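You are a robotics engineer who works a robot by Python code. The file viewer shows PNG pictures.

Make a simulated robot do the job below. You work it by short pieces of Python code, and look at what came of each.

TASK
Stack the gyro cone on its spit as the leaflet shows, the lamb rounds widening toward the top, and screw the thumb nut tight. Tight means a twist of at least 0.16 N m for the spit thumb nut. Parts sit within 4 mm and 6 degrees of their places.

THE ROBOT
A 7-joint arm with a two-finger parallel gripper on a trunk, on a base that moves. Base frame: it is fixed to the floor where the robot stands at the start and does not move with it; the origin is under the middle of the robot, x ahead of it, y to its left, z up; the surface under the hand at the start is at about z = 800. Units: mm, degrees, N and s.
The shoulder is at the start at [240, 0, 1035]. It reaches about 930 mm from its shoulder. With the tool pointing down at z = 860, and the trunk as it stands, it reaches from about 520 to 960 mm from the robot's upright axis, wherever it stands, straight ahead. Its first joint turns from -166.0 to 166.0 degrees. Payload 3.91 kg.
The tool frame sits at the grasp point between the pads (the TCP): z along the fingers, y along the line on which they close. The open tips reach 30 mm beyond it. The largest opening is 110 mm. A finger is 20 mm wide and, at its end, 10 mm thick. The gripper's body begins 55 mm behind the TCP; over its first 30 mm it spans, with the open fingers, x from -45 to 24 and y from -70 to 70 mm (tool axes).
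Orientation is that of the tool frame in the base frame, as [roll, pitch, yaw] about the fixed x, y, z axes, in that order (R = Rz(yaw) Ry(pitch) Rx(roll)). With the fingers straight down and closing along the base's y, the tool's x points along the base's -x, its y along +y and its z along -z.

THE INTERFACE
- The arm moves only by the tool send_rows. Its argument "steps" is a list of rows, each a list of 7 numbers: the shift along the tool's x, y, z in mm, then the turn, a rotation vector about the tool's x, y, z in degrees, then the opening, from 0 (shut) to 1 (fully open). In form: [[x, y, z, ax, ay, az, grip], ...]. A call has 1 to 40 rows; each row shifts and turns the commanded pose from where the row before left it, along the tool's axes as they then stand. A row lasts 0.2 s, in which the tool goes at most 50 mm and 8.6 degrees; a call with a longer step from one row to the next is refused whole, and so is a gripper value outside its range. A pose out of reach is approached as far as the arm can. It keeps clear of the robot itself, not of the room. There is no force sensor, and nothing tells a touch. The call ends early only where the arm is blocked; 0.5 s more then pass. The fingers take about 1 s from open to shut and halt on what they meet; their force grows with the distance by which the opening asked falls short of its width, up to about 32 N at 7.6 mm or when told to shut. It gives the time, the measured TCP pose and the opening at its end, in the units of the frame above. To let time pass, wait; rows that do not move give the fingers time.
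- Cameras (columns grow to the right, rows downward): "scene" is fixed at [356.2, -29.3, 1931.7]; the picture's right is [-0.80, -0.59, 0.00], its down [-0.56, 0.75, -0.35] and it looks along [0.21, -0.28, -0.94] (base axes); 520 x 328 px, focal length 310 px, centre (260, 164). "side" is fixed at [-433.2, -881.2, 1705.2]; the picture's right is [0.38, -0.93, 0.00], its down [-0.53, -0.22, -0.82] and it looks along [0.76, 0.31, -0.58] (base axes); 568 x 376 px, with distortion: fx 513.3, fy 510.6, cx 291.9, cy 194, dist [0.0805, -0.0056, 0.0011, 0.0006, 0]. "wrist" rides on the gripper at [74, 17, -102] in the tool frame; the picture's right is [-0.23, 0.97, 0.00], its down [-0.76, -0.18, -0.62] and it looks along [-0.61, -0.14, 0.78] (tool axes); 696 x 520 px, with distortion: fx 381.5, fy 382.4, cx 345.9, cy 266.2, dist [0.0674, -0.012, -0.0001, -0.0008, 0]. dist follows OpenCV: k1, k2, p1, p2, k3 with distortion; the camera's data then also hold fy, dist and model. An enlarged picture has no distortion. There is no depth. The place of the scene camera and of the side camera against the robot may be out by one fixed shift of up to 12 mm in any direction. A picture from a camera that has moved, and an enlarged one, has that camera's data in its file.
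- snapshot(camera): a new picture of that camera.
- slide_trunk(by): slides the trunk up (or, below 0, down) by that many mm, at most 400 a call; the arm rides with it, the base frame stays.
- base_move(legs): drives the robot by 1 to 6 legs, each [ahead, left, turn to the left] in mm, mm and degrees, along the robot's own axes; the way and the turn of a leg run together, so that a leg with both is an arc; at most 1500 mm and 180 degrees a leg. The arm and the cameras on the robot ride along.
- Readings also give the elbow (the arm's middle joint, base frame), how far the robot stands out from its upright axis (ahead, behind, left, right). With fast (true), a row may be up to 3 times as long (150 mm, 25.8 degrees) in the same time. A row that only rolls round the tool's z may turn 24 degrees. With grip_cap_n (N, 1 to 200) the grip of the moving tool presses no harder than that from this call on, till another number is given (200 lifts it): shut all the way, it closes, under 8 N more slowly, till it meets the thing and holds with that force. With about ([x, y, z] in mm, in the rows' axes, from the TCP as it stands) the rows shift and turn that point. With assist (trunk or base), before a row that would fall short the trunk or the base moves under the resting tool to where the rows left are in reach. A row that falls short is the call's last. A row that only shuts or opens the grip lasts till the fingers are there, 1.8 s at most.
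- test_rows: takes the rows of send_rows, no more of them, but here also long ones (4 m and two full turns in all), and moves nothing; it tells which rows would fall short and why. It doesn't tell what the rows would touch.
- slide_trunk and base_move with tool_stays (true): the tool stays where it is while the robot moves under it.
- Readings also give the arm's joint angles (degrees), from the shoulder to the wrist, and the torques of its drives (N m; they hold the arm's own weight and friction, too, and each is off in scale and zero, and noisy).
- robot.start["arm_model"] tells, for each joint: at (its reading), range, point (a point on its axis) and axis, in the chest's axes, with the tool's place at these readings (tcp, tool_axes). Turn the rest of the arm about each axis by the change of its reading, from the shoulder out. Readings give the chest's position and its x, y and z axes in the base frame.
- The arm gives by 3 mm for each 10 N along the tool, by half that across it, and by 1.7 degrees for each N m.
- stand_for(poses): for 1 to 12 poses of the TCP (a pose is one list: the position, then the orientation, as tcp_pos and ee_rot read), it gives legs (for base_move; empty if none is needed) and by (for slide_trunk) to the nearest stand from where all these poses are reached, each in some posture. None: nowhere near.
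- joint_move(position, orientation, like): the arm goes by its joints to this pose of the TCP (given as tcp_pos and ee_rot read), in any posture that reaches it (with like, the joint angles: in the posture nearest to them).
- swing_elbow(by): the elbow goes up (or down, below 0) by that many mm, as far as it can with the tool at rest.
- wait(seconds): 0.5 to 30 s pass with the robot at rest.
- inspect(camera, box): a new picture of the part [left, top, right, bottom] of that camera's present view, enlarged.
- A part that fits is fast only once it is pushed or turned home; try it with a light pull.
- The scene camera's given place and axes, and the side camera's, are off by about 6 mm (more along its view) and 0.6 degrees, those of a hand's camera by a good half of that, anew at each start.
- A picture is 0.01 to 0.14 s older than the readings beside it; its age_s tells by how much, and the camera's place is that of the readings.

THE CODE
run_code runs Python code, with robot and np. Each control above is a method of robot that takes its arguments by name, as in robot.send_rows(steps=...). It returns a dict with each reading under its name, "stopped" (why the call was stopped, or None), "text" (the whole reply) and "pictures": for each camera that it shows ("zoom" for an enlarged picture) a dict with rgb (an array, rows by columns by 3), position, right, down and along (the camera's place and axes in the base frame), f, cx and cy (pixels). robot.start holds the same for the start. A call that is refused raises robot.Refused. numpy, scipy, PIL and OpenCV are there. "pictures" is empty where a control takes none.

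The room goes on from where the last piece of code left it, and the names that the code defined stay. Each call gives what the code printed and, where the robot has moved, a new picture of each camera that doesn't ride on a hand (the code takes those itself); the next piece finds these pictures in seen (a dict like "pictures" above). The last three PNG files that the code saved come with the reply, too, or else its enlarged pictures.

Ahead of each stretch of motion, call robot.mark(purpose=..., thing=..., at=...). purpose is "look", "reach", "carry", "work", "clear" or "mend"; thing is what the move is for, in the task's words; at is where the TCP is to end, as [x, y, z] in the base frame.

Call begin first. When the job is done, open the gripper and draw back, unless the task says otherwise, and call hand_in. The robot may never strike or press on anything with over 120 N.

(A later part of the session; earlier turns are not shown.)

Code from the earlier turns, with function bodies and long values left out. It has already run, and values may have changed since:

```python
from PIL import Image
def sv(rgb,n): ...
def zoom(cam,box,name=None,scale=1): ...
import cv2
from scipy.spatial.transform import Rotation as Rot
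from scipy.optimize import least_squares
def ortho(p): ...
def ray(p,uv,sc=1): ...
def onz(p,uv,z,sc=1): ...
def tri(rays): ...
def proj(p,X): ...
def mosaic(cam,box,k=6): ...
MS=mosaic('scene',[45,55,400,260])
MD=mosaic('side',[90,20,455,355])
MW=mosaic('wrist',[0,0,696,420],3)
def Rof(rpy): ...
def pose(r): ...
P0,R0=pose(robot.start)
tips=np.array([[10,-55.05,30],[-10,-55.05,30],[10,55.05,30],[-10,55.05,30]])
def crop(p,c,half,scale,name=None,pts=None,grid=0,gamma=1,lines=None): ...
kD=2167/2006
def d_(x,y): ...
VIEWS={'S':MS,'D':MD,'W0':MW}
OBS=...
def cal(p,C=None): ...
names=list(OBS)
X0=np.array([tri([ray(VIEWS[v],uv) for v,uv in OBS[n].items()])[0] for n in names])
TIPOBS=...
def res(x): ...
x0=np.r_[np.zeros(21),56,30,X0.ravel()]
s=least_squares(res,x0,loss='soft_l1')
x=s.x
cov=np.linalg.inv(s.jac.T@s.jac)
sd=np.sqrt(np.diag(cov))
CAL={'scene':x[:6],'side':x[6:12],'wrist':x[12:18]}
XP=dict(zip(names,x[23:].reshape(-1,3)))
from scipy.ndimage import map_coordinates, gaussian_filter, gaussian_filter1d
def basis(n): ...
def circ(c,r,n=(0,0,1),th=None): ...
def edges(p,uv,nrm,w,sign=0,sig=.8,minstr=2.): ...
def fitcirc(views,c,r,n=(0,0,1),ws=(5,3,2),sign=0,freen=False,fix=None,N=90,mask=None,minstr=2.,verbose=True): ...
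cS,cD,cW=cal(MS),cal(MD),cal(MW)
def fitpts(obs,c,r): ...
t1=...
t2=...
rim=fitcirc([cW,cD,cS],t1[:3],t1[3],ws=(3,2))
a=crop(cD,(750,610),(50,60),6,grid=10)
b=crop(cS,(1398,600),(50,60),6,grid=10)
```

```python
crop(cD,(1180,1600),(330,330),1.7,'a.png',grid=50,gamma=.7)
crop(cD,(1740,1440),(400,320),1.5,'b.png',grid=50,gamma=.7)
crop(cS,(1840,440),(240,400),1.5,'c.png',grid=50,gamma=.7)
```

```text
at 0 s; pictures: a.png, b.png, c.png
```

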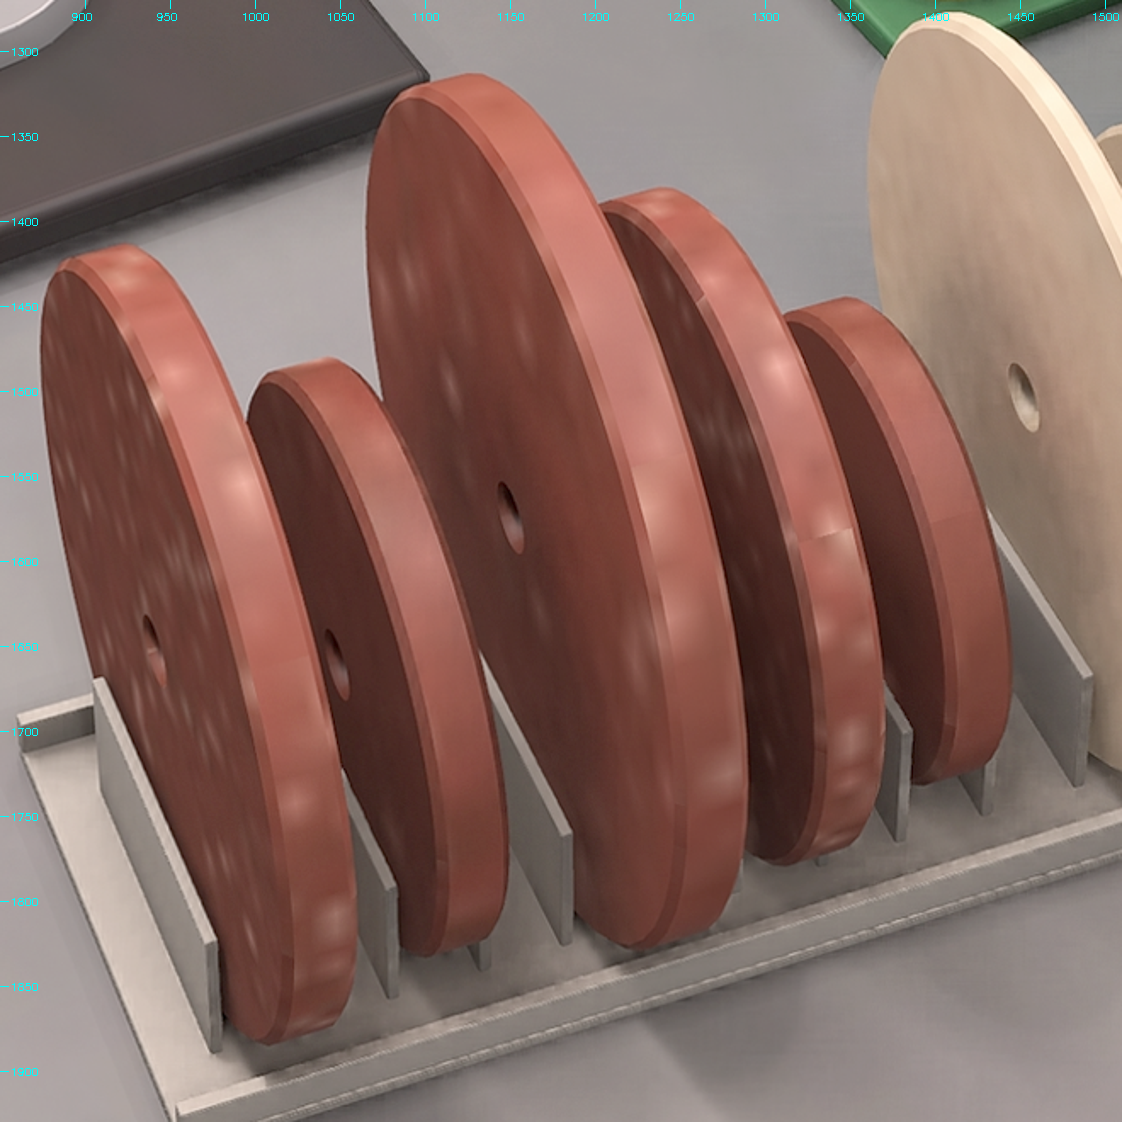

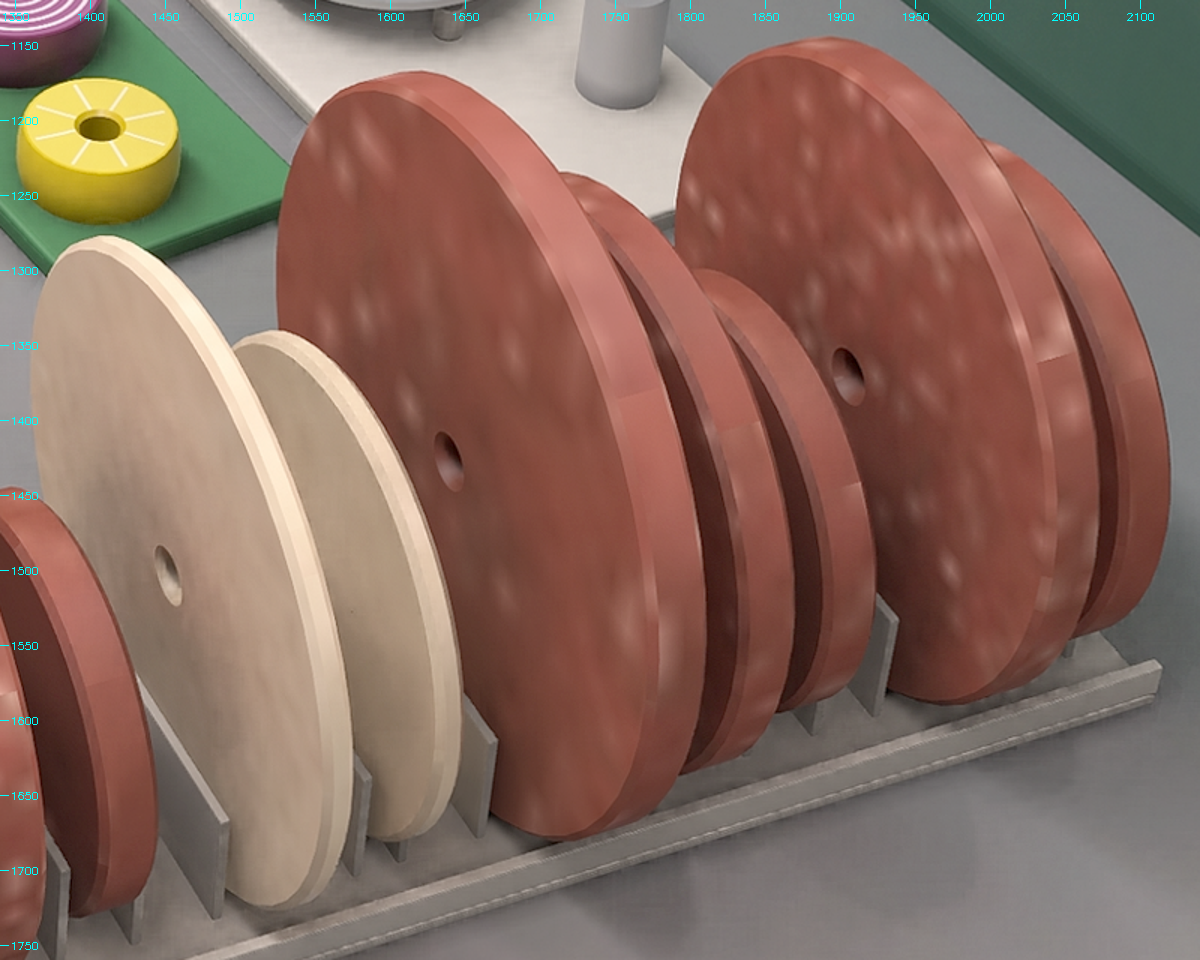

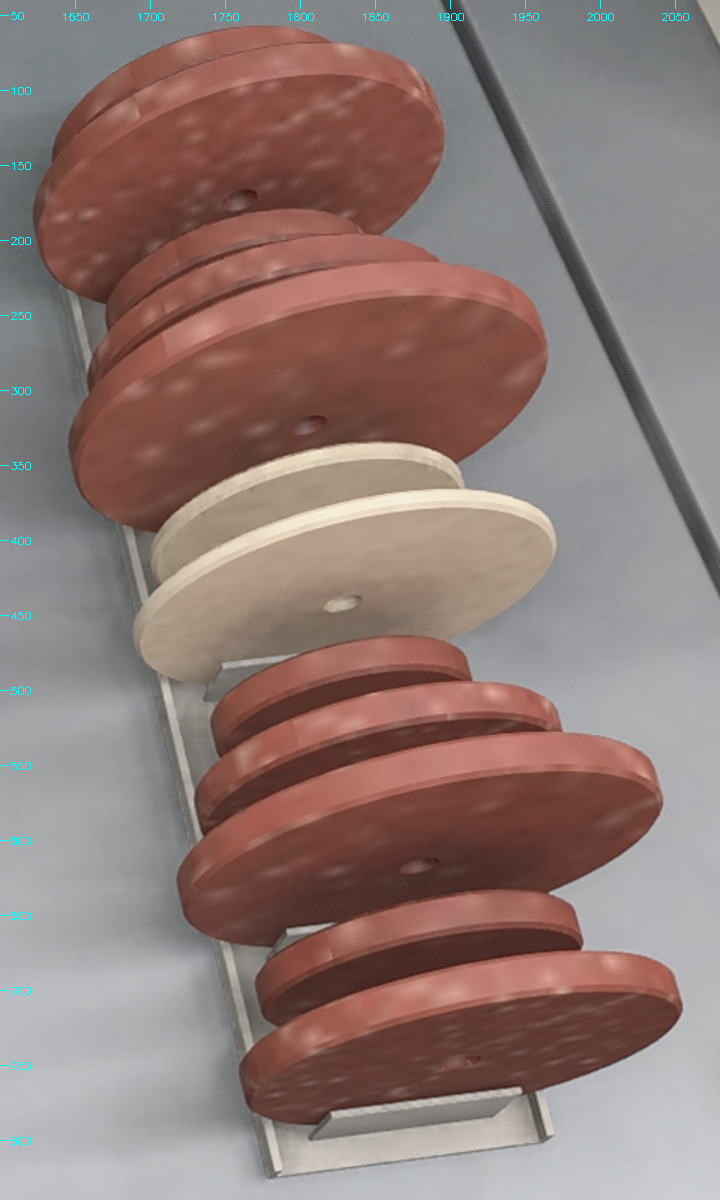

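```python
A=lambda L:[(850+(x+.5)/1.7-.5,1270+(y+.5)/1.7-.5) for x,y in L]
B=lambda L:[(1340+(x+.5)/1.5-.5,1120+(y+.5)/1.5-.5) for x,y in L]
Cc=lambda L:[(1600+(x+.5)/1.5-.5,40+(y+.5)/1.5-.5) for x,y in L]
DP={1:(A([(135,245),(200,340),(290,580),(352,850),(345,1010)]),Cc([(610,952),(680,995),(440,975),(300,1025)]),A([(41,350),(65,270),(140,370),(230,620),(290,900),(260,1040)]),Cc([(600,992),(400,1022),(250,1095),(675,1010)])),
2:(A([(335,358),(400,440),(470,620),(508,850),(490,935)]),Cc([(510,890),(578,915),(350,918),(258,980)]),A([(275,382),(350,470),(420,680),(440,880)]),Cc([(520,927),(350,965)])),
3:(A([(480,74),(580,170),(690,440),(747,740),(715,920)]),Cc([(560,732),(655,770),(380,755),(220,830)]),A([(366,210),(415,97),(520,200),(630,470),(680,780),(630,945)]),Cc([(560,770),(350,808),(190,905),(655,810)])),
4:(A([(665,187),(750,270),(845,500),(884,720),(850,845)]),Cc([(460,682),(555,712),(300,715),(200,785)]),A([(620,213),(700,320),(790,550),(815,760)]),Cc([(470,718),(300,750)])),
5:(A([(850,297),(920,360),(990,510),(1012,670),(985,765)]),Cc([(400,636),(465,660),(290,658),(213,710)]),A([(800,322),(870,390),(930,550),(945,700)]),Cc([(400,668),(280,700)])),
6:(B([(110,236),(200,300),(300,490),(352,730),(310,895)]),Cc([(470,490),(550,520),(300,515),(160,590)]),B([(31,390),(90,250),(180,320),(280,520),(322,750),(260,905)]),Cc([(470,505),(300,535),(142,640),(550,545)])),
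7:(B([(280,331),(370,400),(440,560),(462,720),(420,835)]),Cc([(380,441),(455,468),(250,466),(160,530)]),B([(262,343),(350,420),(415,580),(432,730)]),Cc([(380,457),(250,485)])),
8:(B([(420,71),(540,150),(650,340),(703,620),(650,800)]),Cc([(430,262),(535,310),(250,288),(100,380)]),B([(277,270),(380,90),(500,190),(610,400),(648,620),(560,838)]),Cc([(430,295),(250,328),(85,460),(538,360)])),
9:(B([(570,172),(670,245),(760,420),(794,610),(750,745)]),Cc([(350,234),(430,255),(200,265),(100,350)]),B([(630,280),(700,420),(738,600),(715,740)]),[]),
10:(B([(710,269),(790,330),(855,450),(876,600),(845,690)]),Cc([(290,209),(355,228),(170,237),(110,300)]),B([(750,345),(805,460),(824,600),(805,690)]),[]),
11:(B([(835,37),(950,110),(1060,300),(1098,510),(1060,660)]),Cc([(330,42),(430,85),(170,72),(55,155)]),B([(677,220),(790,57),(900,130),(1000,310),(1043,520),(960,702)]),Cc([(330,75),(170,112),(48,220),(435,135)])),
12:(B([(1000,143),(1090,225),(1150,350),(1170,490),(1130,605)]),Cc([(260,26),(320,38),(130,62),(60,135)]),B([(1070,300),(1110,440),(1105,590)]),[])}
TH=np.linspace(0,2*np.pi,721)
def dcurve(uv,pts):
    out=[]
    for q in pts:
        i=np.argmin(((uv[:-1]-q)**2).sum(1));t=uv[i+1]-uv[i-1 if i else -2];t/=np.linalg.norm(t);d=q-uv[i];out.append(d[0]*t[1]-d[1]*t[0])
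    return out
def unp(x):
    az,Tl,Tf,bl,bf=x[:5];D={}
    for k in range(12):
        y=x[6+6*k:12+6*k]; a=np.radians(az+y[4]);e=np.radians(y[5]);fat=k+1 in(6,7)
        D[k+1]=dict(c=y[:3],R=y[3],n=np.array([np.cos(a)*np.cos(e),np.sin(a)*np.cos(e),np.sin(e)]),T=Tf if fat else Tl,b=bf if fat else bl)
    return D
def rs(x):
    D=unp(x);o=[]
    for k,d in D.items():
        bk=circ(d['c']+d['n']*(d['T']/2-d['b']),d['R'],d['n'],TH);fr=circ(d['c']-d['n']*d['T']/2,d['R']-d['b'],d['n'],TH)
        o+=dcurve(proj(cD,bk),DP[k][0])+dcurve(proj(cS,bk),DP[k][1])+dcurve(proj(cD,fr),DP[k][2])+dcurve(proj(cS,fr),DP[k][3])
        y=x[6*k:6*k+6];o+=[y[4]/.7,y[5]/.7,(d['c'][2]-d['R']-x[5])/.7]
    return np.array(o)
Rg=[82,62,92,72,56,82,66,98,77,61,88,68];x0=[-45.6,18,8,2.5,2,802]
for k in range(12): x0+=list(np.array([250,-518,802+Rg[k]])+np.array([.7,-.714,0])*40*k)+[Rg[k],0,0]
s=least_squares(rs,np.array(x0,float),loss='soft_l1',max_nfev=30);print(s.x[:6],np.median(np.abs(s.fun)))
DISC=unp(s.x);az=np.radians(s.x[0]);nR=np.array([np.cos(az),np.sin(az),0]);tR=np.array([-nR[1],nR[0],0])
for k,d in DISC.items(): print(k,d['c'],'R %.1f'%d['R'],'along %.1f across %.1f'%(d['c']@nR,d['c']@tR),s.x[6*k+4:6*k+6])
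def dl(p): 
    L=[]
    for d in DISC.values(): L+=[proj(p,circ(d['c']+d['n']*(d['T']/2-d['b']),d['R'],d['n'])),proj(p,circ(d['c']-d['n']*d['T']/2,d['R']-d['b'],d['n']))]
    return L
crop(cD,(1500,1520),(650,400),1,'a.png',lines=dl(cD))
```

```text
[-45.89  15.95   8.61   1.91   1.75 801.92] 0.7716604138642424
1 [ 251.81 -517.19  885.6 ] R 84.5 along 546.6 across -179.1 [0.02 0.45]
2 [ 278.17 -546.    866.81] R 64.4 along 585.7 across -180.3 [ 0.57 -1.03]
3 [ 307.05 -575.15  895.89] R 94.1 along 626.7 across -179.8 [ 0.18 -0.61]
4 [ 335.55 -604.08  875.85] R 74.1 along 667.3 across -179.5 [-0.35  0.31]
5 [ 363.02 -632.85  856.05] R 54.0 along 707.1 across -179.8 [ 0.4  -0.86]
6 [ 388.64 -659.98  888.63] R 86.1 along 744.4 across -180.3 [0.23 0.59]
7 [ 418.21 -690.42  868.24] R 66.5 along 786.8 across -180.2 [-0.17 -1.53]
8 [ 446.62 -719.74  900.92] R 98.6 along 827.7 across -180.2 [-0.08 -0.23]
9 [ 474.8  -749.02  880.84] R 78.9 along 868.3 across -180.4 [-0.06  0.48]
10 [ 502.19 -778.89  860.74] R 59.1 along 908.8 across -181.5 [-0.44 -0.46]
11 [ 529.57 -807.31  890.46] R 89.6 along 948.3 across -181.6 [-0.63  0.83]
12 [ 557.83 -835.59  871.51] R 69.1 along 988.2 across -181.0 [0.27 0.02]
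at 0 s; pictures: a.png
```

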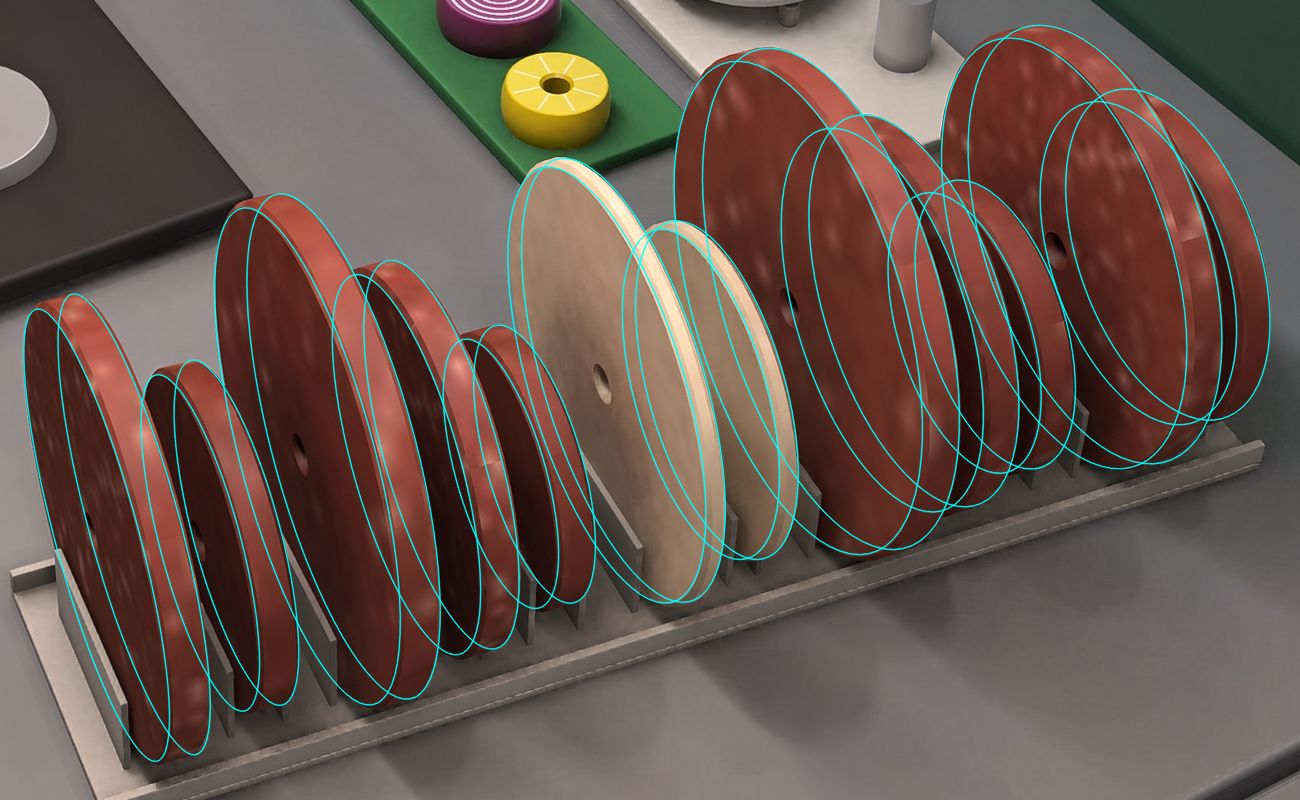

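```python
p=zoom('side',[0,0,260,376],'a.png',2)
p=zoom('scene',[100,170,520,328],'b.png',2)
U=np.array([np.cos(np.radians(-38.6)),np.sin(np.radians(-38.6)),0]);Z=np.array([0,0,1.]);V=np.cross(Z,U)
e1,e2=onz(cS,(930,1218),798),onz(cS,(2117,889),798);d=e2-e1;print(e1,e2,np.degrees(np.arctan2(d[1],d[0]))+90)
def uvz(X): X=np.array(X,float);return np.array([X@U,X@V,X[2]])
print(uvz(e1),uvz(e2))
print('wall',uvz(onz(cS,(190,333),798)),uvz(onz(cS,(1700,20),798)),'seam',uvz(onz(cS,(1885,5),798)),uvz(onz(cS,(2110,490),798)))
for n in XP: print(n,uvz(XP[n]))
for k,d in DISC.items(): print(k,uvz(d['c']))
print('leg foot',uvz(onz(cD,d_(345,1565),0)),uvz(onz(cD,d_(290,1495),0)),uvz(onz(cS,(1825,1025),0)))
```

```text
[556.82  40.75 798.  ] [  85.34 -548.41  798.  ] -38.668361186072644
[409.74 379.24 798.  ] [ 408.84 -375.35  798.  ]
wall [1126.08  760.41  798.  ] [1102.63 -347.51  798.  ] seam [1079.31 -486.44  798.  ] [ 663.83 -484.3   798.  ]
spit_top [ 586.74   61.79 1158.78]
lTL [ 835.9   710.02 1063.14]
lTR [ 910.92  295.   1063.2 ]
lBL [687.96 683.73 801.86]
lBR [762.52 269.07 801.83]
labove [770.39 347.62 841.16]
onion [852.38  26.52 828.19]
plate [978.27   1.21 829.64]
tray [548.39 435.77 799.83]
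tomato [849.4  122.14 827.63]
lemon [837.68 -47.82 827.62]
sleeve [1006.25  -88.05  848.95]
washer [977.16 108.02 822.85]
nut [1014.7   166.22  824.3 ]
pin [983.29 155.69 817.51]
blue [701.54 834.93 802.32]
ring [577.43 870.24 827.72]
foot [586.69  61.78 829.13]
fat1 [ 711.96 -272.75  888.15]
r3 [ 589.72 -257.8   896.74]
rackc [ 487.39 -301.03  811.08]
1 [ 519.46 -247.1   885.6 ]
2 [ 558.04 -253.16  866.81]
3 [ 598.79 -257.93  895.89]
4 [ 639.11 -262.75  875.85]
5 [ 678.53 -268.1   856.05]
6 [ 715.48 -273.32  888.63]
7 [ 757.58 -278.66  868.24]
8 [ 798.08 -283.85  900.92]
9 [ 838.37 -289.16  880.84]
10 [ 878.41 -295.42  860.74]
11 [ 917.54 -300.54  890.46]
12 [ 957.26 -305.01  871.51]
leg foot [454.55 697.91   0.  ] [437.88 794.18   0.  ] [ 436.32 -426.52    0.  ]
at 0 s; pictures: a.png, b.png
```

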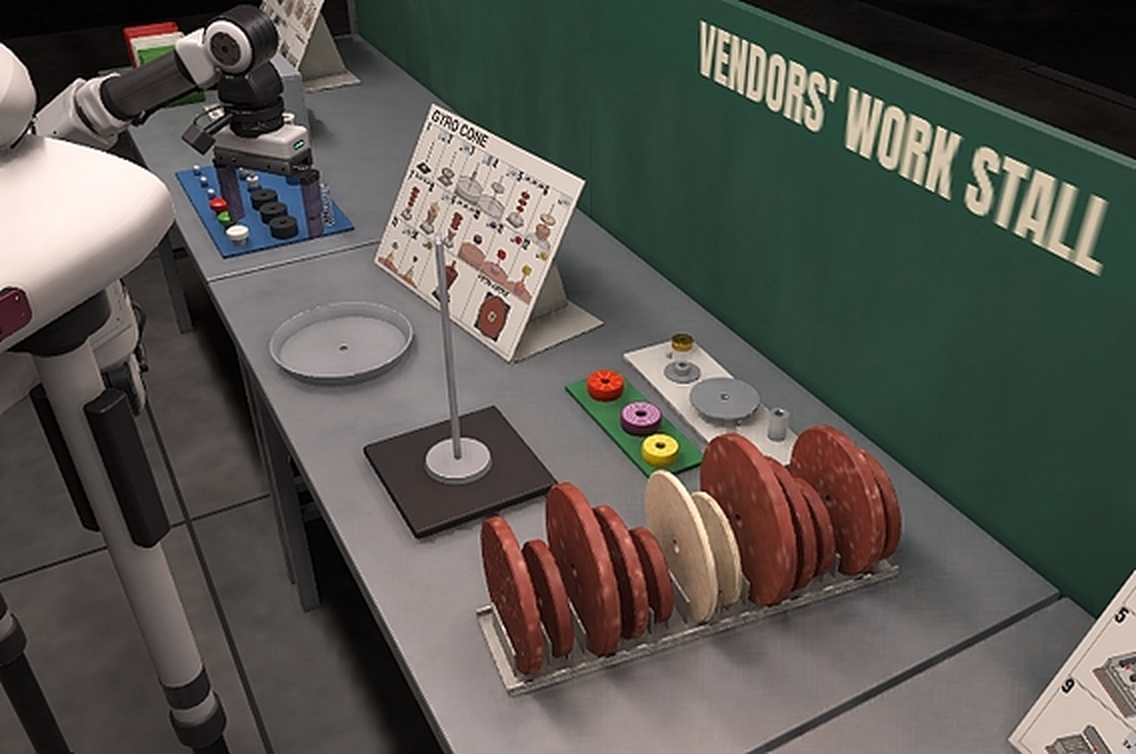

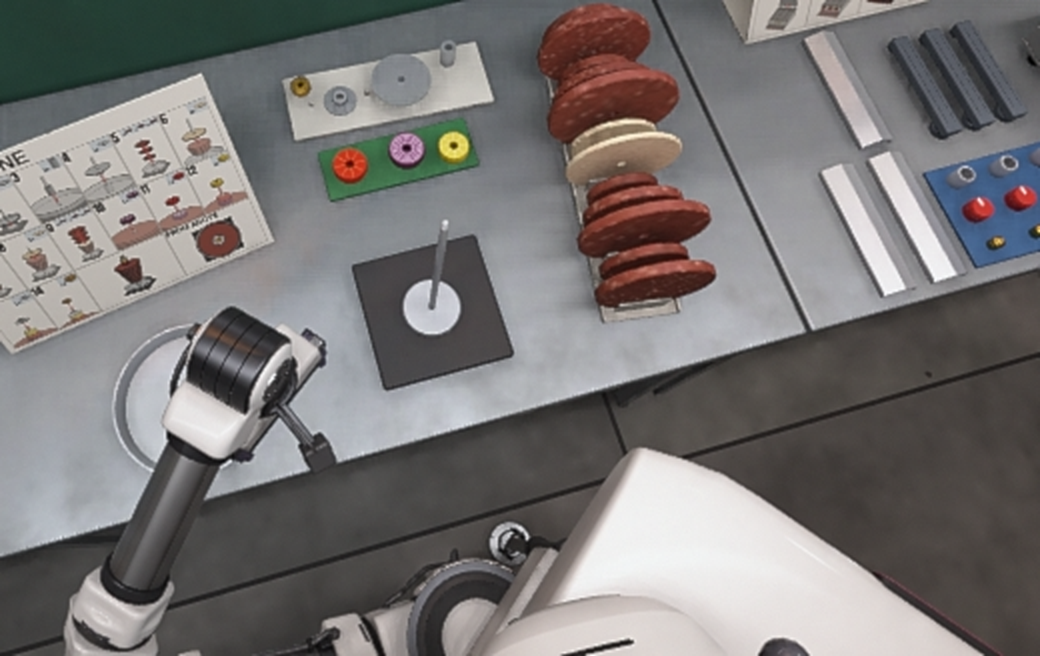

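```python
def T2B(u,v,z): return U*u+V*v+Z*z
def dirT(h): return U*np.cos(np.radians(h))+V*np.sin(np.radians(h))
def frame(z,y):
    z=np.array(z,float);z/=np.linalg.norm(z);y=np.array(y,float);y=y-z*(y@z);y/=np.linalg.norm(y);return np.stack([np.cross(y,z),y,z],1)
def rpy(R): return Rot.from_matrix(R).as_euler('xyz',degrees=True)
def rows_from(Pa,Ra,poses,g=1.):
    out=[]
    for k,ps in enumerate(poses):
        Pb,Rb=ps[0],ps[1]; gg=ps[2] if len(ps)>2 else g
        out.append([float(a) for a in Ra.T@(Pb-Pa)]+[float(a) for a in Rot.from_matrix(Ra.T@Rb).as_rotvec(degrees=True)]+[float(gg)]);Pa,Ra=Pb,Rb
    return out
r=robot.test_rows(steps=rows_from(P0,R0,[(P0+[50,0,-100],R0),(T2B(587,130,1190),frame(-V,-Z)),(T2B(587,130,900),frame(-V,-Z))]));print(r)
r=robot.test_rows(steps=rows_from(P0,R0,[(P0+[50,0,-100],R0),(T2B(587,130,1190),frame(-V,Z)),(T2B(587,130,900),frame(-V,Z))]));print(r)
r=robot.stand_for(poses=[list(T2B(1014,166,835))+list(rpy(frame(-Z,V))),list(T2B(957,-305,950))+list(rpy(frame(-Z,nR))),list(T2B(587,130,1190))+list(rpy(frame(-V,Z)))]);print(r)
AM=robot.start['arm_model'];QA=np.array(AM['at']);QR=np.array(AM['range']);AP=np.array(AM['point']);AX=np.array(AM['axis']);AX=AX/np.linalg.norm(AX,axis=1)[:,None]
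def rod(a,t):
    K=np.array([[0,-a[2],a[1]],[a[2],0,-a[0]],[-a[1],a[0],0]]);return np.eye(3)+np.sin(t)*K+(1-np.cos(t))*K@K
def fk(q):
    R=np.eye(3);t=np.zeros(3);pts=[];ax=[]
    for i in range(7):
        pts.append(R@AP[i]+t);ax.append(R@AX[i]);Ri=rod(AX[i],np.radians(q[i]-QA[i]));t=R@(AP[i]-Ri@AP[i])+t;R=R@Ri
    return R@np.array(AM['tcp'])+t,R@np.array(AM['tool_axes']).T,np.array(pts),np.array(ax)
print(*fk(np.zeros(7)),sep='\n')
p=zoom('side',[0,20,110,200],'a.png',2);p=zoom('side',[0,190,130,376],'b.png',2)
```

```text
{'stopped': None, 'text': 'every row is in reach', 'every row is in reach': '', 'pictures': {}}
{'stopped': None, 'text': 'every row is in reach', 'every row is in reach': '', 'pictures': {}}
{'stopped': None, 'text': 'legs: [[150.0, -150.0, 0.0], [0.0, 0.0, -30.0]]\nby: 0.0', 'legs': [[150.0, -150.0, 0.0], [0.0, 0.0, -30.0]], 'by': 0.0, 'pictures': {}}
[  99.9    -0.12 -925.07]
[[-1. -0.  0.]
 [-0.  1. -0.]
 [-0. -0. -1.]]
[[ 100.      0.    100.  ]
 [ 100.      0.      0.  ]
 [ 100.02   -0.02 -108.03]
 [ 135.22   -0.02 -360.  ]
 [  99.91   -0.   -475.26]
 [  99.93    0.03 -720.07]
 [  99.95   -0.06 -790.07]]
[[ 0.  0. -1.]
 [ 0. -1.  0.]
 [-0.  0. -1.]
 [ 0. -1.  0.]
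 [ 0. -0. -1.]
 [-0. -1.  0.]
 [ 0. -0. -1.]]
at 0 s; pictures: scene, side, a.png, b.png
```

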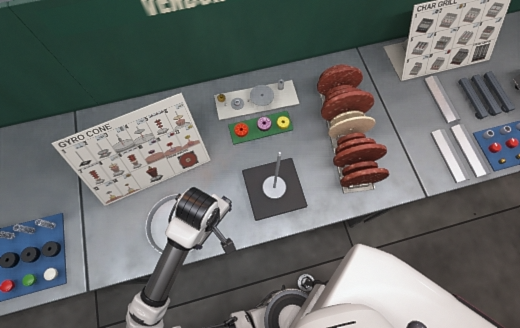

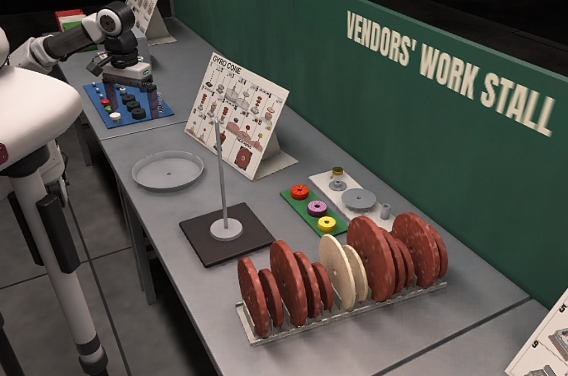

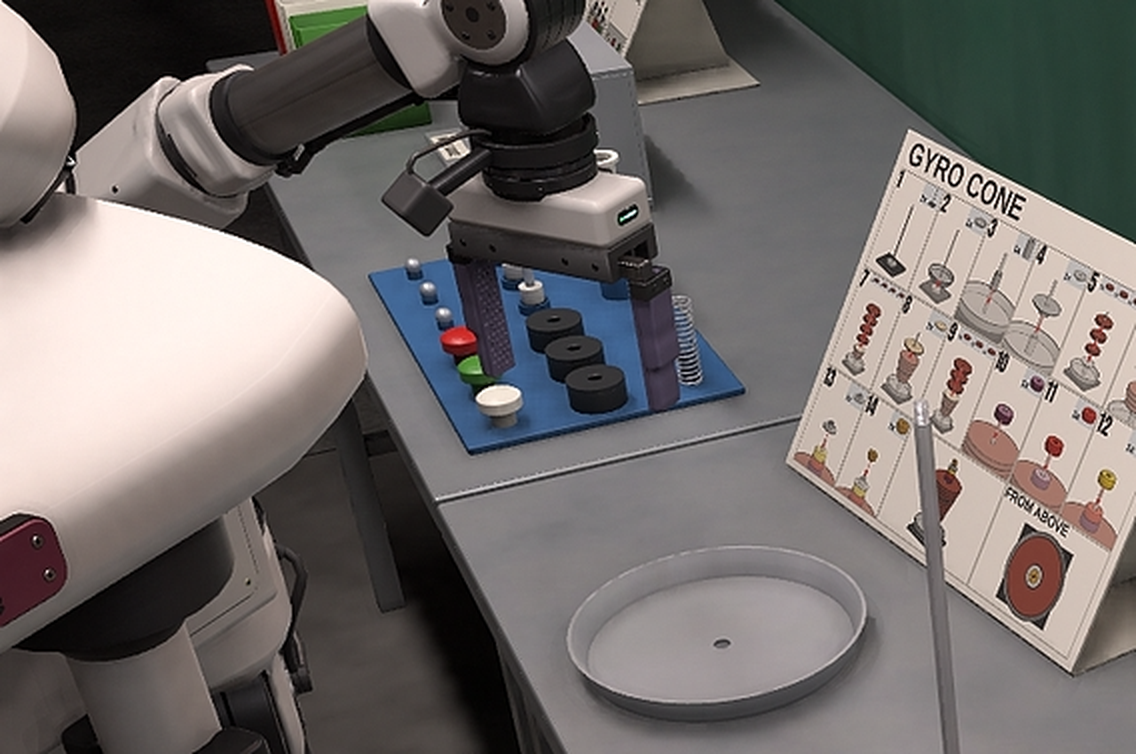

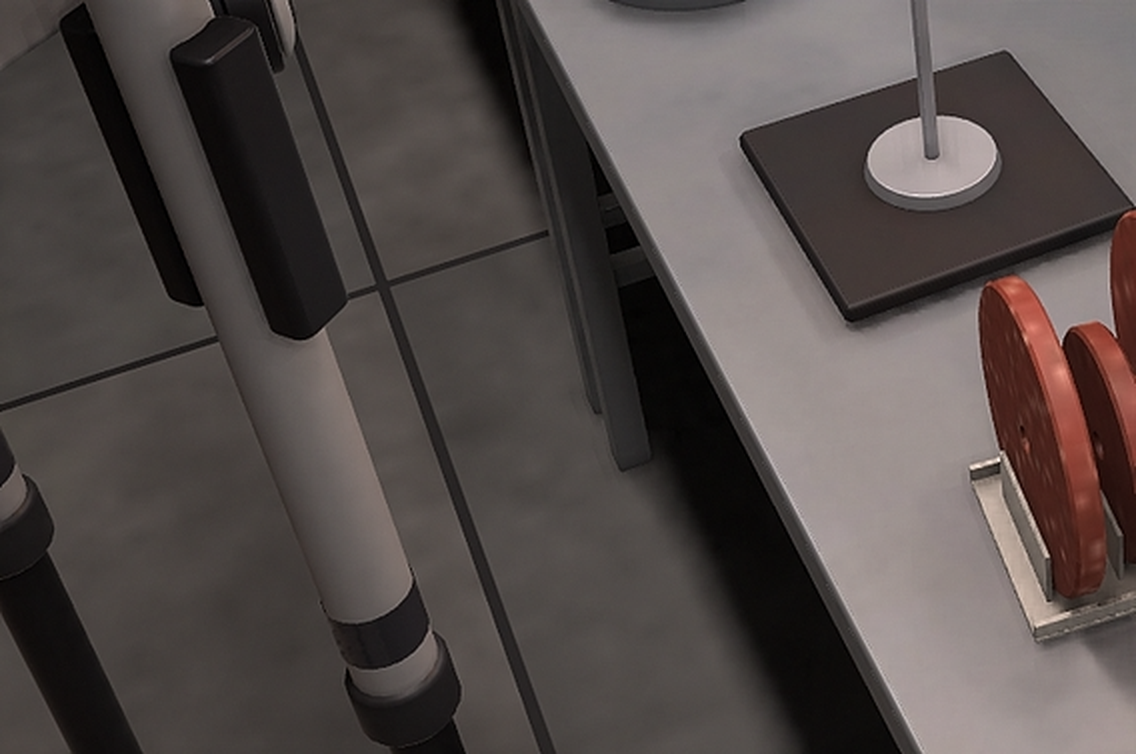

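```python
MD2=mosaic('side',[20,0,190,130]);cD2=cal(MD2)
def boxl(lo,hi):
    c=np.array([[x,y,z] for x in(lo[0],hi[0]) for y in(lo[1],hi[1]) for z in(lo[2],hi[2])],float)
    return [c[[i,j]] for i in range(8) for j in range(i+1,8) if bin(i^j).count('1')==1]
def toolL(p,L,P,R): return [proj(p,l@R.T+P) for l in L]
L=boxl([-24,-60,-75],[24,60,-55])+boxl([-10,55,0],[10,65,30])+boxl([-10,-65,0],[10,-55,30])+boxl([-10,55,-55],[10,70,0])+boxl([-10,-70,-55],[10,-55,0])
Rc=(ortho(cW)@R0).T;pc=R0.T@(cW['position']-P0);print(Rc,pc)
Lc=[l@Rc.T+pc for l in boxl([-13,-13,-28],[13,13,0])]
print(MD2['rgb'].shape)
crop(cD2,(620,400),(380,380),1.6,'a.png',lines=toolL(cD2,L+Lc,P0,R0),gamma=.6,grid=50)
crop(cS,(950,1000),(260,220),2.2,'b.png',lines=toolL(cS,L+Lc,P0,R0),gamma=.6,grid=50)
crop(cW,(1028,623),(1028,623),.6,'c.png',lines=toolL(cW,L[12:],P0,R0),gamma=.6,grid=200)
for nm,uv in [('pad base',(1482,451)),('tip outer',(1545,460)),('step lo',(1619,544)),('step hi',(1690,548)),('mid',(1780,647)),('root',(1972,833)),('mount',(2010,834))]:
    o,d=ray(cW,uv);o=R0.T@(o-P0);d=R0.T@d;print(nm,[o+d*(xx-o[0])/d[0] for xx in(10,8)])
Sfull=dict(robot.start['pictures']['scene'],cam='scene');Dfull=dict(robot.start['pictures']['side'],cam='side')
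print('corner',tri([ray(cal(Sfull),(358,243)),ray(cal(Dfull),(80,88))]))
```

```text
[[-0.22 -0.76 -0.61]
 [ 0.98 -0.17 -0.14]
 [ 0.   -0.62  0.78]] [  75.08   18.57 -102.23]
(776, 1007, 3)
pad base [array([10.  , 59.57, 29.19]), array([ 8.  , 60.83, 33.23])]
tip outer [array([10.  , 64.89, 23.79]), array([ 8.  , 66.31, 27.66])]
step lo [array([10.  , 64.94,  3.04]), array([ 8.  , 66.37,  6.27])]
step hi [array([10.  , 70.3 , -0.14]), array([ 8.  , 71.88,  3.  ])]
mid [array([ 10.  ,  69.87, -18.07]), array([  8.  ,  71.44, -15.49])]
root [array([ 10.  ,  70.56, -42.32]), array([  8.  ,  72.15, -40.47])]
mount [array([ 10.  ,  72.56, -42.93]), array([  8.  ,  74.22, -41.11])]
corner (array([ 237.58, -195.84, 1312.38]), [0.8999195558146429, 0.8999195558146826])
at 0 s; pictures: a.png, b.png, c.png
```

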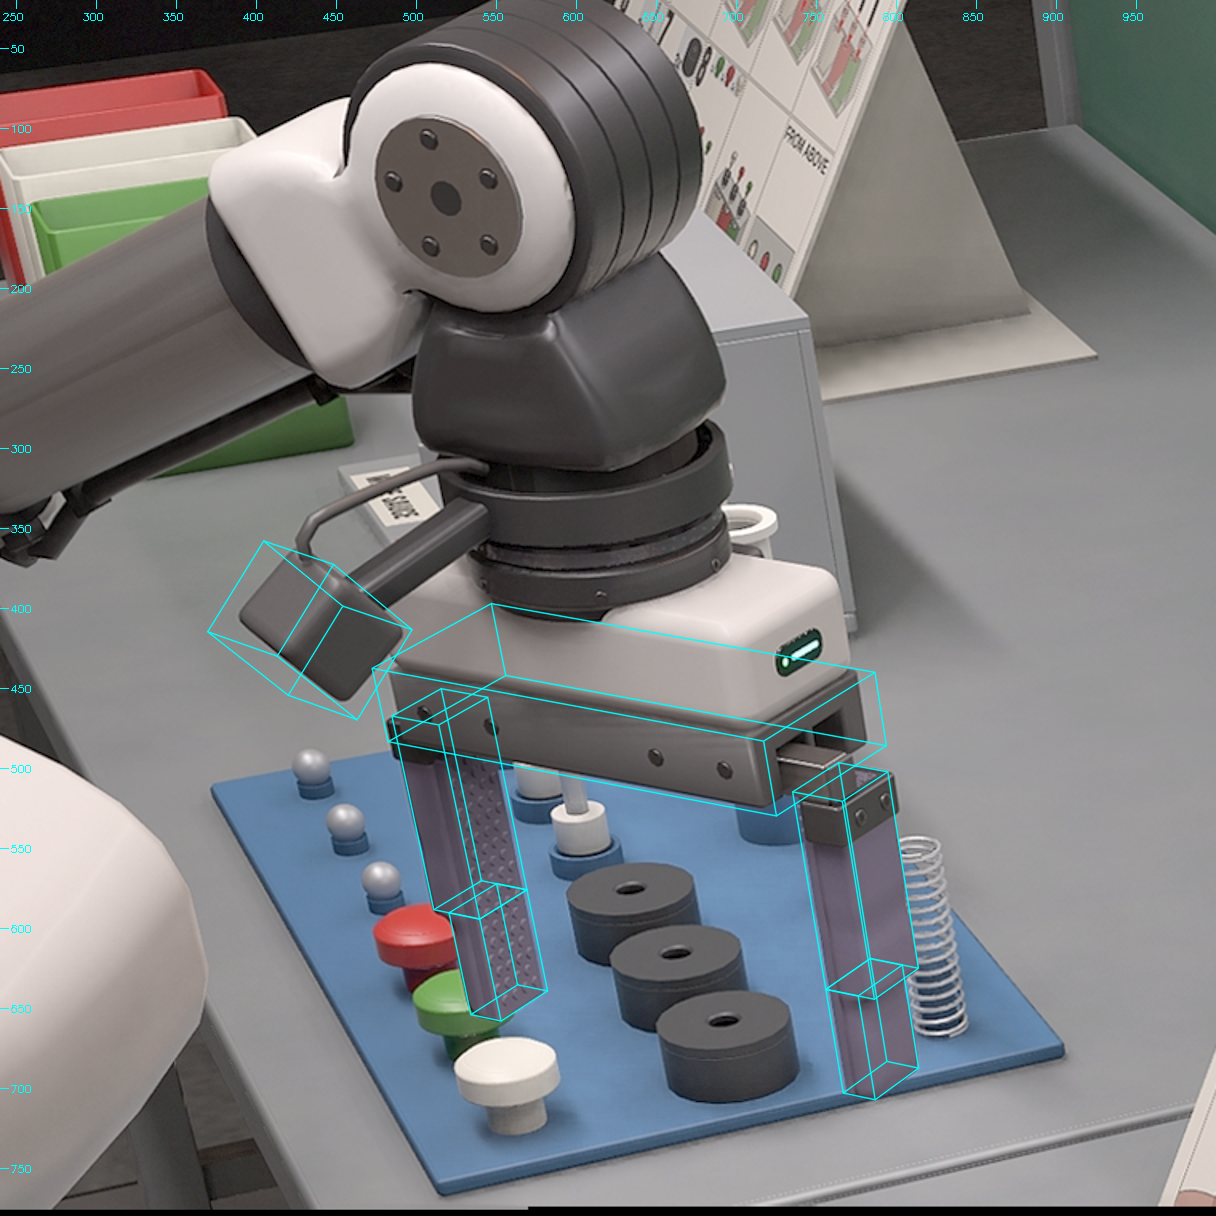

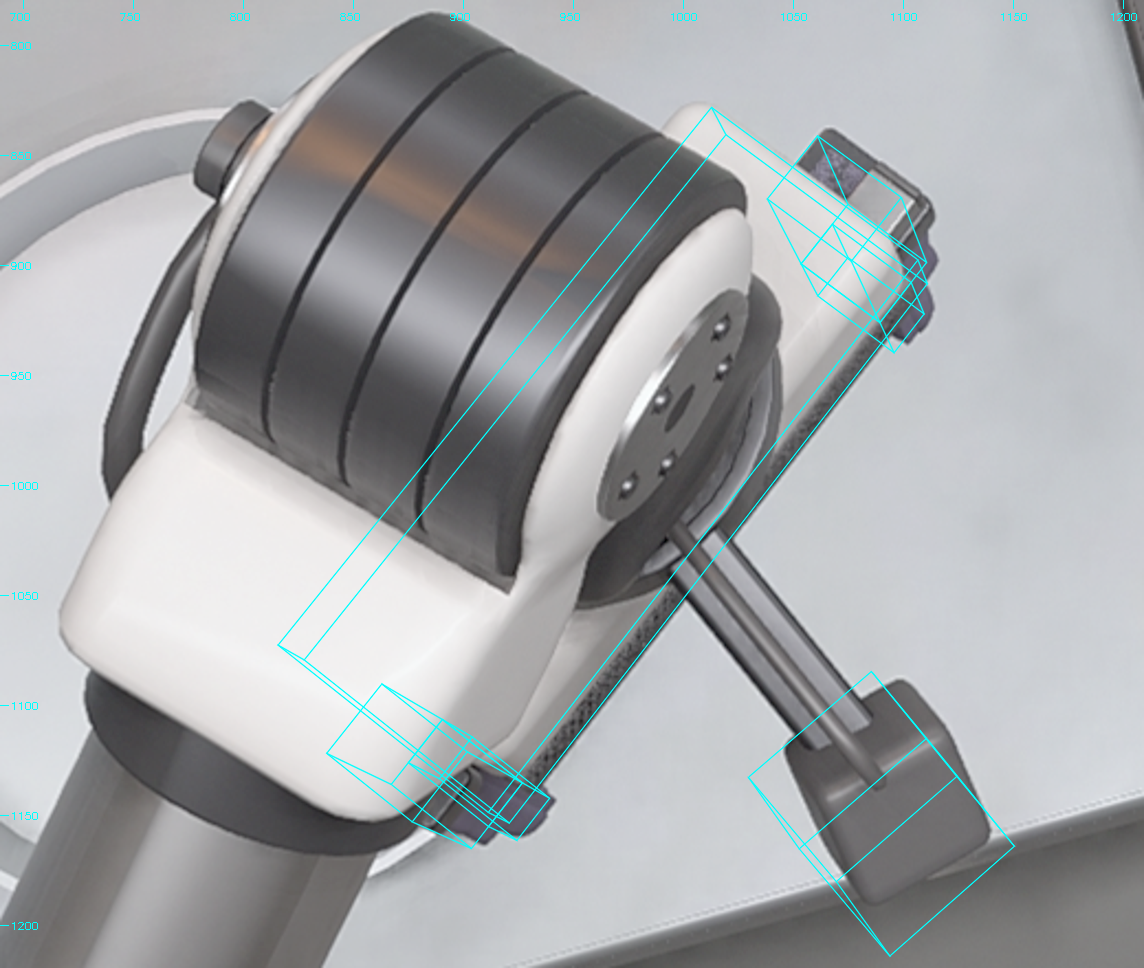

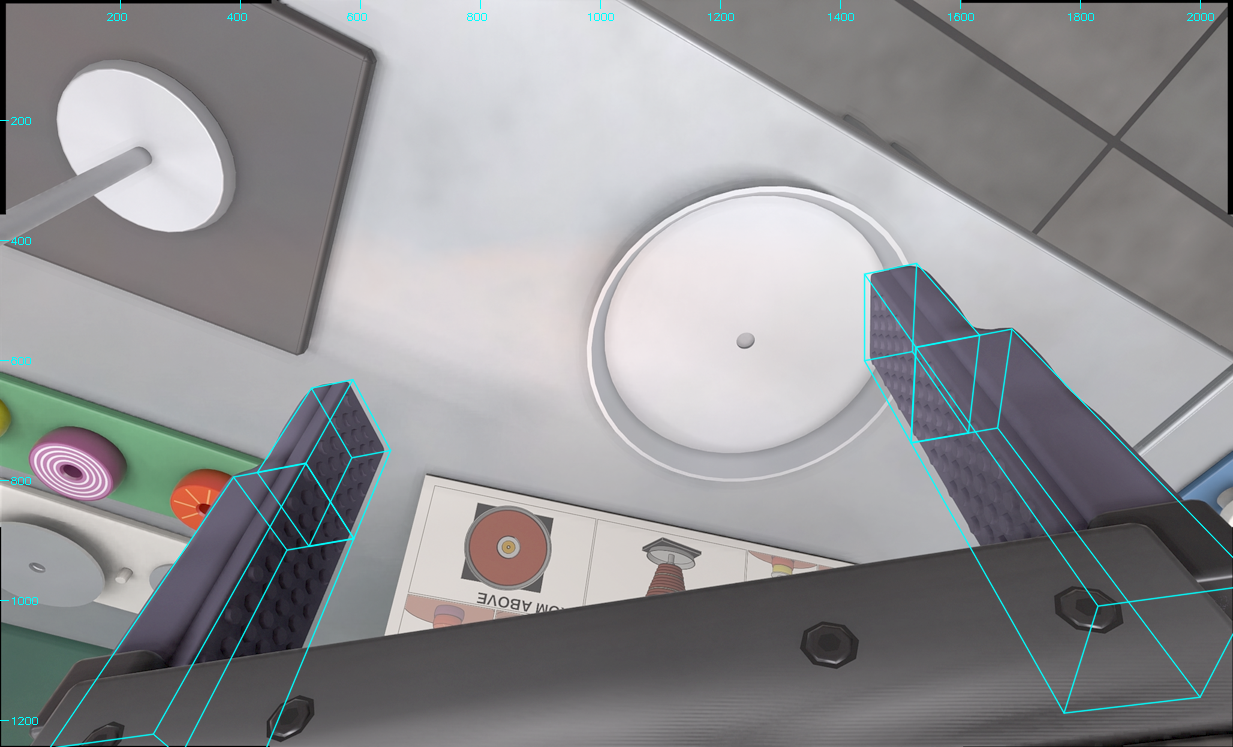

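```python
from scipy.spatial.transform import Slerp
from scipy.ndimage import uniform_filter1d
def path(start,keys,win=2.0,sub=10):
    """start=(P,R,g); keys=[(P,R,g,mm_per_row,deg_per_row[,min_rows])] -> list of (P,R,g), one per row, corners blended"""
    Ps=[start[0]];Rs=[start[1]];Gs=[start[2]];ts=[0.]
    for k in keys:
        d=np.linalg.norm(k[0]-Ps[-1]);a=np.degrees(Rot.from_matrix(Rs[-1].T@k[1]).magnitude())
        n=max(d/k[3],a/k[4],k[5] if len(k)>5 else 0,.05);ts.append(ts[-1]+n);Ps.append(k[0]);Rs.append(k[1]);Gs.append(k[2])
    ts=np.array(ts);N=int(np.ceil(ts[-1]+win-1e-6));ts=ts*(N-win)/ts[-1]
    t=np.clip(np.arange(-3*sub,(N+3)*sub+1)/sub-win/2,0,ts[-1])
    P=np.stack([np.interp(t,ts,np.array(Ps)[:,i]) for i in range(3)],1);G=np.interp(t,ts,Gs)
    Q=Slerp(ts,Rot.from_matrix(np.array(Rs)))(t).as_quat()
    for i in range(1,len(Q)):
        if Q[i]@Q[i-1]<0:Q[i]*=-1
    w=int(win*sub)|1
    if win>0: P=uniform_filter1d(P,w,axis=0,mode='nearest');Q=uniform_filter1d(Q,w,axis=0,mode='nearest')
    out=[(P[(3+i)*sub],Rot.from_quat(Q[(3+i)*sub]).as_matrix(),float(G[(3+i)*sub])) for i in range(1,N+1)]
    out[-1]=(np.array(Ps[-1],float),Rs[-1],Gs[-1]);return out
def chest(r): return np.array(r['chest position'],float),np.array(r['chest axes'],float).T
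def ikstep(q,Pc,Rc,iters=12,bias=None):
    q=np.array(q,float)
    for it in range(iters):
        p,R,pts,ax=fk(q);e=np.r_[(Pc-p)/300,Rot.from_matrix(Rc@R.T).as_rotvec()]
        if np.linalg.norm(e)<2e-4:break
        J=np.vstack([np.cross(ax,p-pts).T/300,ax.T]);W=np.ones(7)
        for _ in range(3):
            Jw=J*W;dq=W*(Jw.T@np.linalg.solve(Jw@Jw.T+1e-4*np.eye(6),e));dq=np.degrees(dq);dq*=min(1,8/np.abs(dq).max())
            bad=((q+dq<QR[:,0])|(q+dq>QR[:,1]))&(W>0)
            if not bad.any():break
            W[bad]=0
        q=np.clip(q+dq,QR[:,0],QR[:,1])
    p,R,_,_=fk(q);return q,np.linalg.norm(Pc-p)+300*Rot.from_matrix(Rc@R.T).magnitude()
def simq(q,ch,poses):
    Q=[];E=[]
    for ps in poses:
        q,e=ikstep(q,ch[1].T@(ps[0]-ch[0]),ch[1].T@ps[1]);Q.append(q);E.append(e)
    return np.array(Q),np.array(E)
def armpts(q,ch): return fk(q)[2]@ch[1].T+ch[0]
def boxpts(lo,hi,st=5):
    g=[np.linspace(lo[i],hi[i],max(2,int(np.ceil((hi[i]-lo[i])/st))+1)) for i in range(3)]
    X=np.stack(np.meshgrid(*g,indexing='ij'),-1).reshape(-1,3);m=((X==np.array(lo))|(X==np.array(hi))).any(1);return X[m]
def cylpts(c,r,n,h0,h1,st=5):
    n=np.array(n,float);return np.vstack([circ(np.array(c)+n*h,r,n,np.linspace(0,2*np.pi,max(8,int(6.3*r/st)),endpoint=False)) for h in np.linspace(h0,h1,max(2,int((h1-h0)/st)+1))])
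BODY=np.vstack([boxpts([-24,-60,-100],[24,60,-55]),boxpts([-45,-20,-100],[-24,20,-55]),cylpts([0,0,0],42,[0,0,1],-175,-100),boxpts([-13,-13,-26],[13,13,1])@Rc.T+pc,np.linspace([35,8,-125],[75,18,-112],8)])
def fingpts(op):
    h=op/2;a=np.vstack([boxpts([-10,h,0],[10,h+10,30],4),boxpts([-10,h,-43],[10,h+15,0],4),boxpts([-11.5,h,-55],[11.5,h+17,-43],4)]);return np.vstack([a,a*[1,-1,1]])
def sd_cyl(X,c,n,r,h):
    d=X-c;a=d@n;rad=np.sqrt(np.maximum((d*d).sum(1)-a*a,0));q=np.stack([rad-r,np.abs(a)-h],1);return np.linalg.norm(np.maximum(q,0),axis=1)+np.minimum(q.max(1),0)
def sd_box(X,c,R,h):
    q=np.abs((X-c)@R)-h;return np.linalg.norm(np.maximum(q,0),axis=1)+np.minimum(q.max(1),0)
def vcyl(xy,r,z0,z1): return ('c',np.array([xy[0],xy[1],(z0+z1)/2]),Z,r,(z1-z0)/2)
RT=np.stack([U,V,Z],1);SP=np.array([497.1,-317.7,1158.8])
def mkleaf():
    c=(XP['lTL']+XP['lTR']+XP['lBL']+XP['lBR'])/4;a=XP['lTL']-XP['lTR'];b=XP['lTL']-XP['lBL'];R=frame(np.cross(a,b),b);return ('b',c,R,np.array([np.linalg.norm(a)/2,np.linalg.norm(b)/2,3]))
ENV={'table':('b',T2B(770,0,398),RT,np.array([361,2000,400])),'wall':('b',T2B(1200,0,1000),RT,np.array([90,3000,400])),'spit':vcyl(SP,5,800,SP[2]),'spitbase':('b',T2B(587,62,808),RT,np.array([98,98,10])),
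'leaf':mkleaf(),'leaf2':('b',T2B(950,-780,930),RT,np.array([180,220,135])),'mat':('b',T2B(980,20,801),RT,np.array([58,170,5])),'matg':('b',T2B(845,40,802),RT,np.array([42,115,5])),
'plate':vcyl([765.9,-609.2],50,826.5,830),'platehub':vcyl([765.9,-609.2],18,805,827),'sleeve':vcyl([731.5,-696.6],13,805,849),'washer':vcyl([831.1,-525.2],12,805,823),'washerf':vcyl([831.1,-525.2],28,805,809),'nut':vcyl([896.9,-503.1],17,805,825.4),
'onion':vcyl([683,-511],28,806,829),'tomato':vcyl([740.2,-434.4],27,806,829),'lemon':vcyl([624.9,-560],25,806,829),'pin1':vcyl(XP['pin'],5,805,818)}
pin2=onz(cS,(1212.5,266),817.5);pin3=onz(cD,(1639.5,1139),805);print('pins',uvz(pin2),uvz(pin3),uvz(onz(cD,d_(1325,870),805)))
ENV['pin2']=vcyl(pin2,5,805,818);ENV['pin3']=vcyl(pin3,5,805,818)
for k,d in DISC.items(): ENV['d%d'%k]=('c',d['c'],d['n'],d['R']+1,d['T']/2+.3)
RR=np.stack([nR,tR,Z],1);ENV['rack']=('b',nR*767-tR*180+Z*822,RR,np.array([245,48,24]))
def sdf(e,X): return sd_cyl(X,*e[1:]) if e[0]=='c' else sd_box(X,*e[1:])
def clear(poses,Q=None,ch=None,held=None,skip=(),hskip=(),lim=40,show=True):
    best={}
    for i,ps in enumerate(poses):
        P,R,g=ps;parts={'body':(BODY@R.T+P,0),'fing':(fingpts(g*110)@R.T+P,0)}
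        if held is not None: parts['held']=(held@R.T+P,0)
        if Q is not None:
            a=armpts(Q[i],ch);parts['upper']=(np.linspace(a[1],a[3],14),65);parts['fore']=(np.linspace(a[3],a[5],20),np.interp(np.arange(20),[0,5,7,15,17,19],[65,55,45,45,55,55]))
        for nm,e in ENV.items():
            if nm in skip: continue
            for pn,(X,r) in parts.items():
                if pn=='held' and nm in hskip: continue
                d=(sdf(e,X)-r).min()
                if d<lim and d<best.get((pn,nm),(1e9,))[0]: best[(pn,nm)]=(d,i)
    if show: print('  clear:',', '.join('%s-%s %.0f@%d'%(k[0],k[1],v[0],v[1]) for k,v in sorted(best.items(),key=lambda kv:kv[1][0])))
    return best
ST={'cmd':(P0.copy(),R0.copy(),1.),'r':robot.start};LOG=[]
def check(poses,test=True,**kw):
    r=ST['r'];ch=chest(r);Q,E=simq(r['joint angles'],ch,poses);rows=rows_from(*ST['cmd'][:2],poses)
    a=np.array(rows);print('rows',len(rows),'max %.1f mm %.1f deg'%(np.linalg.norm(a[:,:3],axis=1).max(),np.linalg.norm(a[:,3:6],axis=1).max()),'ik err %.1f'%E.max(),'q end',Q[-1].round(0),'elbow',uvz(armpts(Q[-1],ch)[3]).round(0))
    clear(poses,Q,ch,**kw)
    if test: print('  test:',robot.test_rows(steps=rows[:40])['text'])
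    return Q
def report(r):
    P,R=pose(r);c=ST['cmd']
    print('t',r['t'],'stopped',r['stopped'],'uvz',uvz(P),'err',uvz(P-c[0]),Rot.from_matrix(R@c[1].T).as_rotvec(degrees=True)@RT,'open',r['opening'],'\n  q',r['joint angles'],'elbow',uvz(r['elbow']).round(0),'chest',r['chest position'],'\n  tau',r['joint torques'])
def go(poses,**kw):
    rows=rows_from(*ST['cmd'][:2],poses)
    for r_ in rows: r_[6]=min(1.,max(0.,r_[6]))
    assert len(rows)<=40
    r=robot.send_rows(steps=rows,**kw);prev=ST['r'];ST['cmd']=poses[-1];ST['r']=r;LOG.append((prev,poses,r));report(r)
    if r['stopped']: print(r['text']);ST['cmd']=pose(r)+(poses[-1][2],)
    return r
TRAY=np.array([700.1,-1.75,800.])
rin=fitcirc([cW,cS],rim[0],107.8,ws=(2,1.5),sign=1,fix={'z':821.3});rout=fitcirc([cW,cS],rim[0],110.2,ws=(2,1.5),sign=-1,fix={'z':821.3})
sl=np.radians(24);rad=dirT(100);Rtray=frame(-rad*np.sin(sl)-Z*np.cos(sl),rad)
tip=TRAY+rad*(109-(821.3-806)*np.tan(sl))+Z*6;Ptray=tip-Rtray[:,2]*30
pre=Ptray-Rtray[:,2]*45
ps=path(ST['cmd'],[(pre-Rtray[:,2]*40,Rtray,12/110,40,6),(pre,Rtray,12/110,20,6)]);Q=check(ps)
```

```text
pins [979.93  60.4  817.5 ] [980.8  -35.01 805.  ] [987.37 160.89 805.  ]
c [700.09  -1.8  821.3 ] r 107.14 n  pts [72, 44] med 0.29
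c [700.13  -1.77 821.3 ] r 110.20 n  pts [76, 43] med 0.25
rows 14 max 38.3 mm 3.8 deg ik err 48.6 q end [-55.  71.  62.  86.  87. 115. 171.] elbow [199. 496. 931.]
  clear: 
  test: would fall short: row 11, 12 (row 11: joint 6, 7 at its end (1 is at the shoulder); short by 28.0 mm and 3.0 degrees; another posture of the arm reaches the last pose; with assist the robot looks for a place from which the rows are in reach)
at 0 s; pictures: scene, side
```

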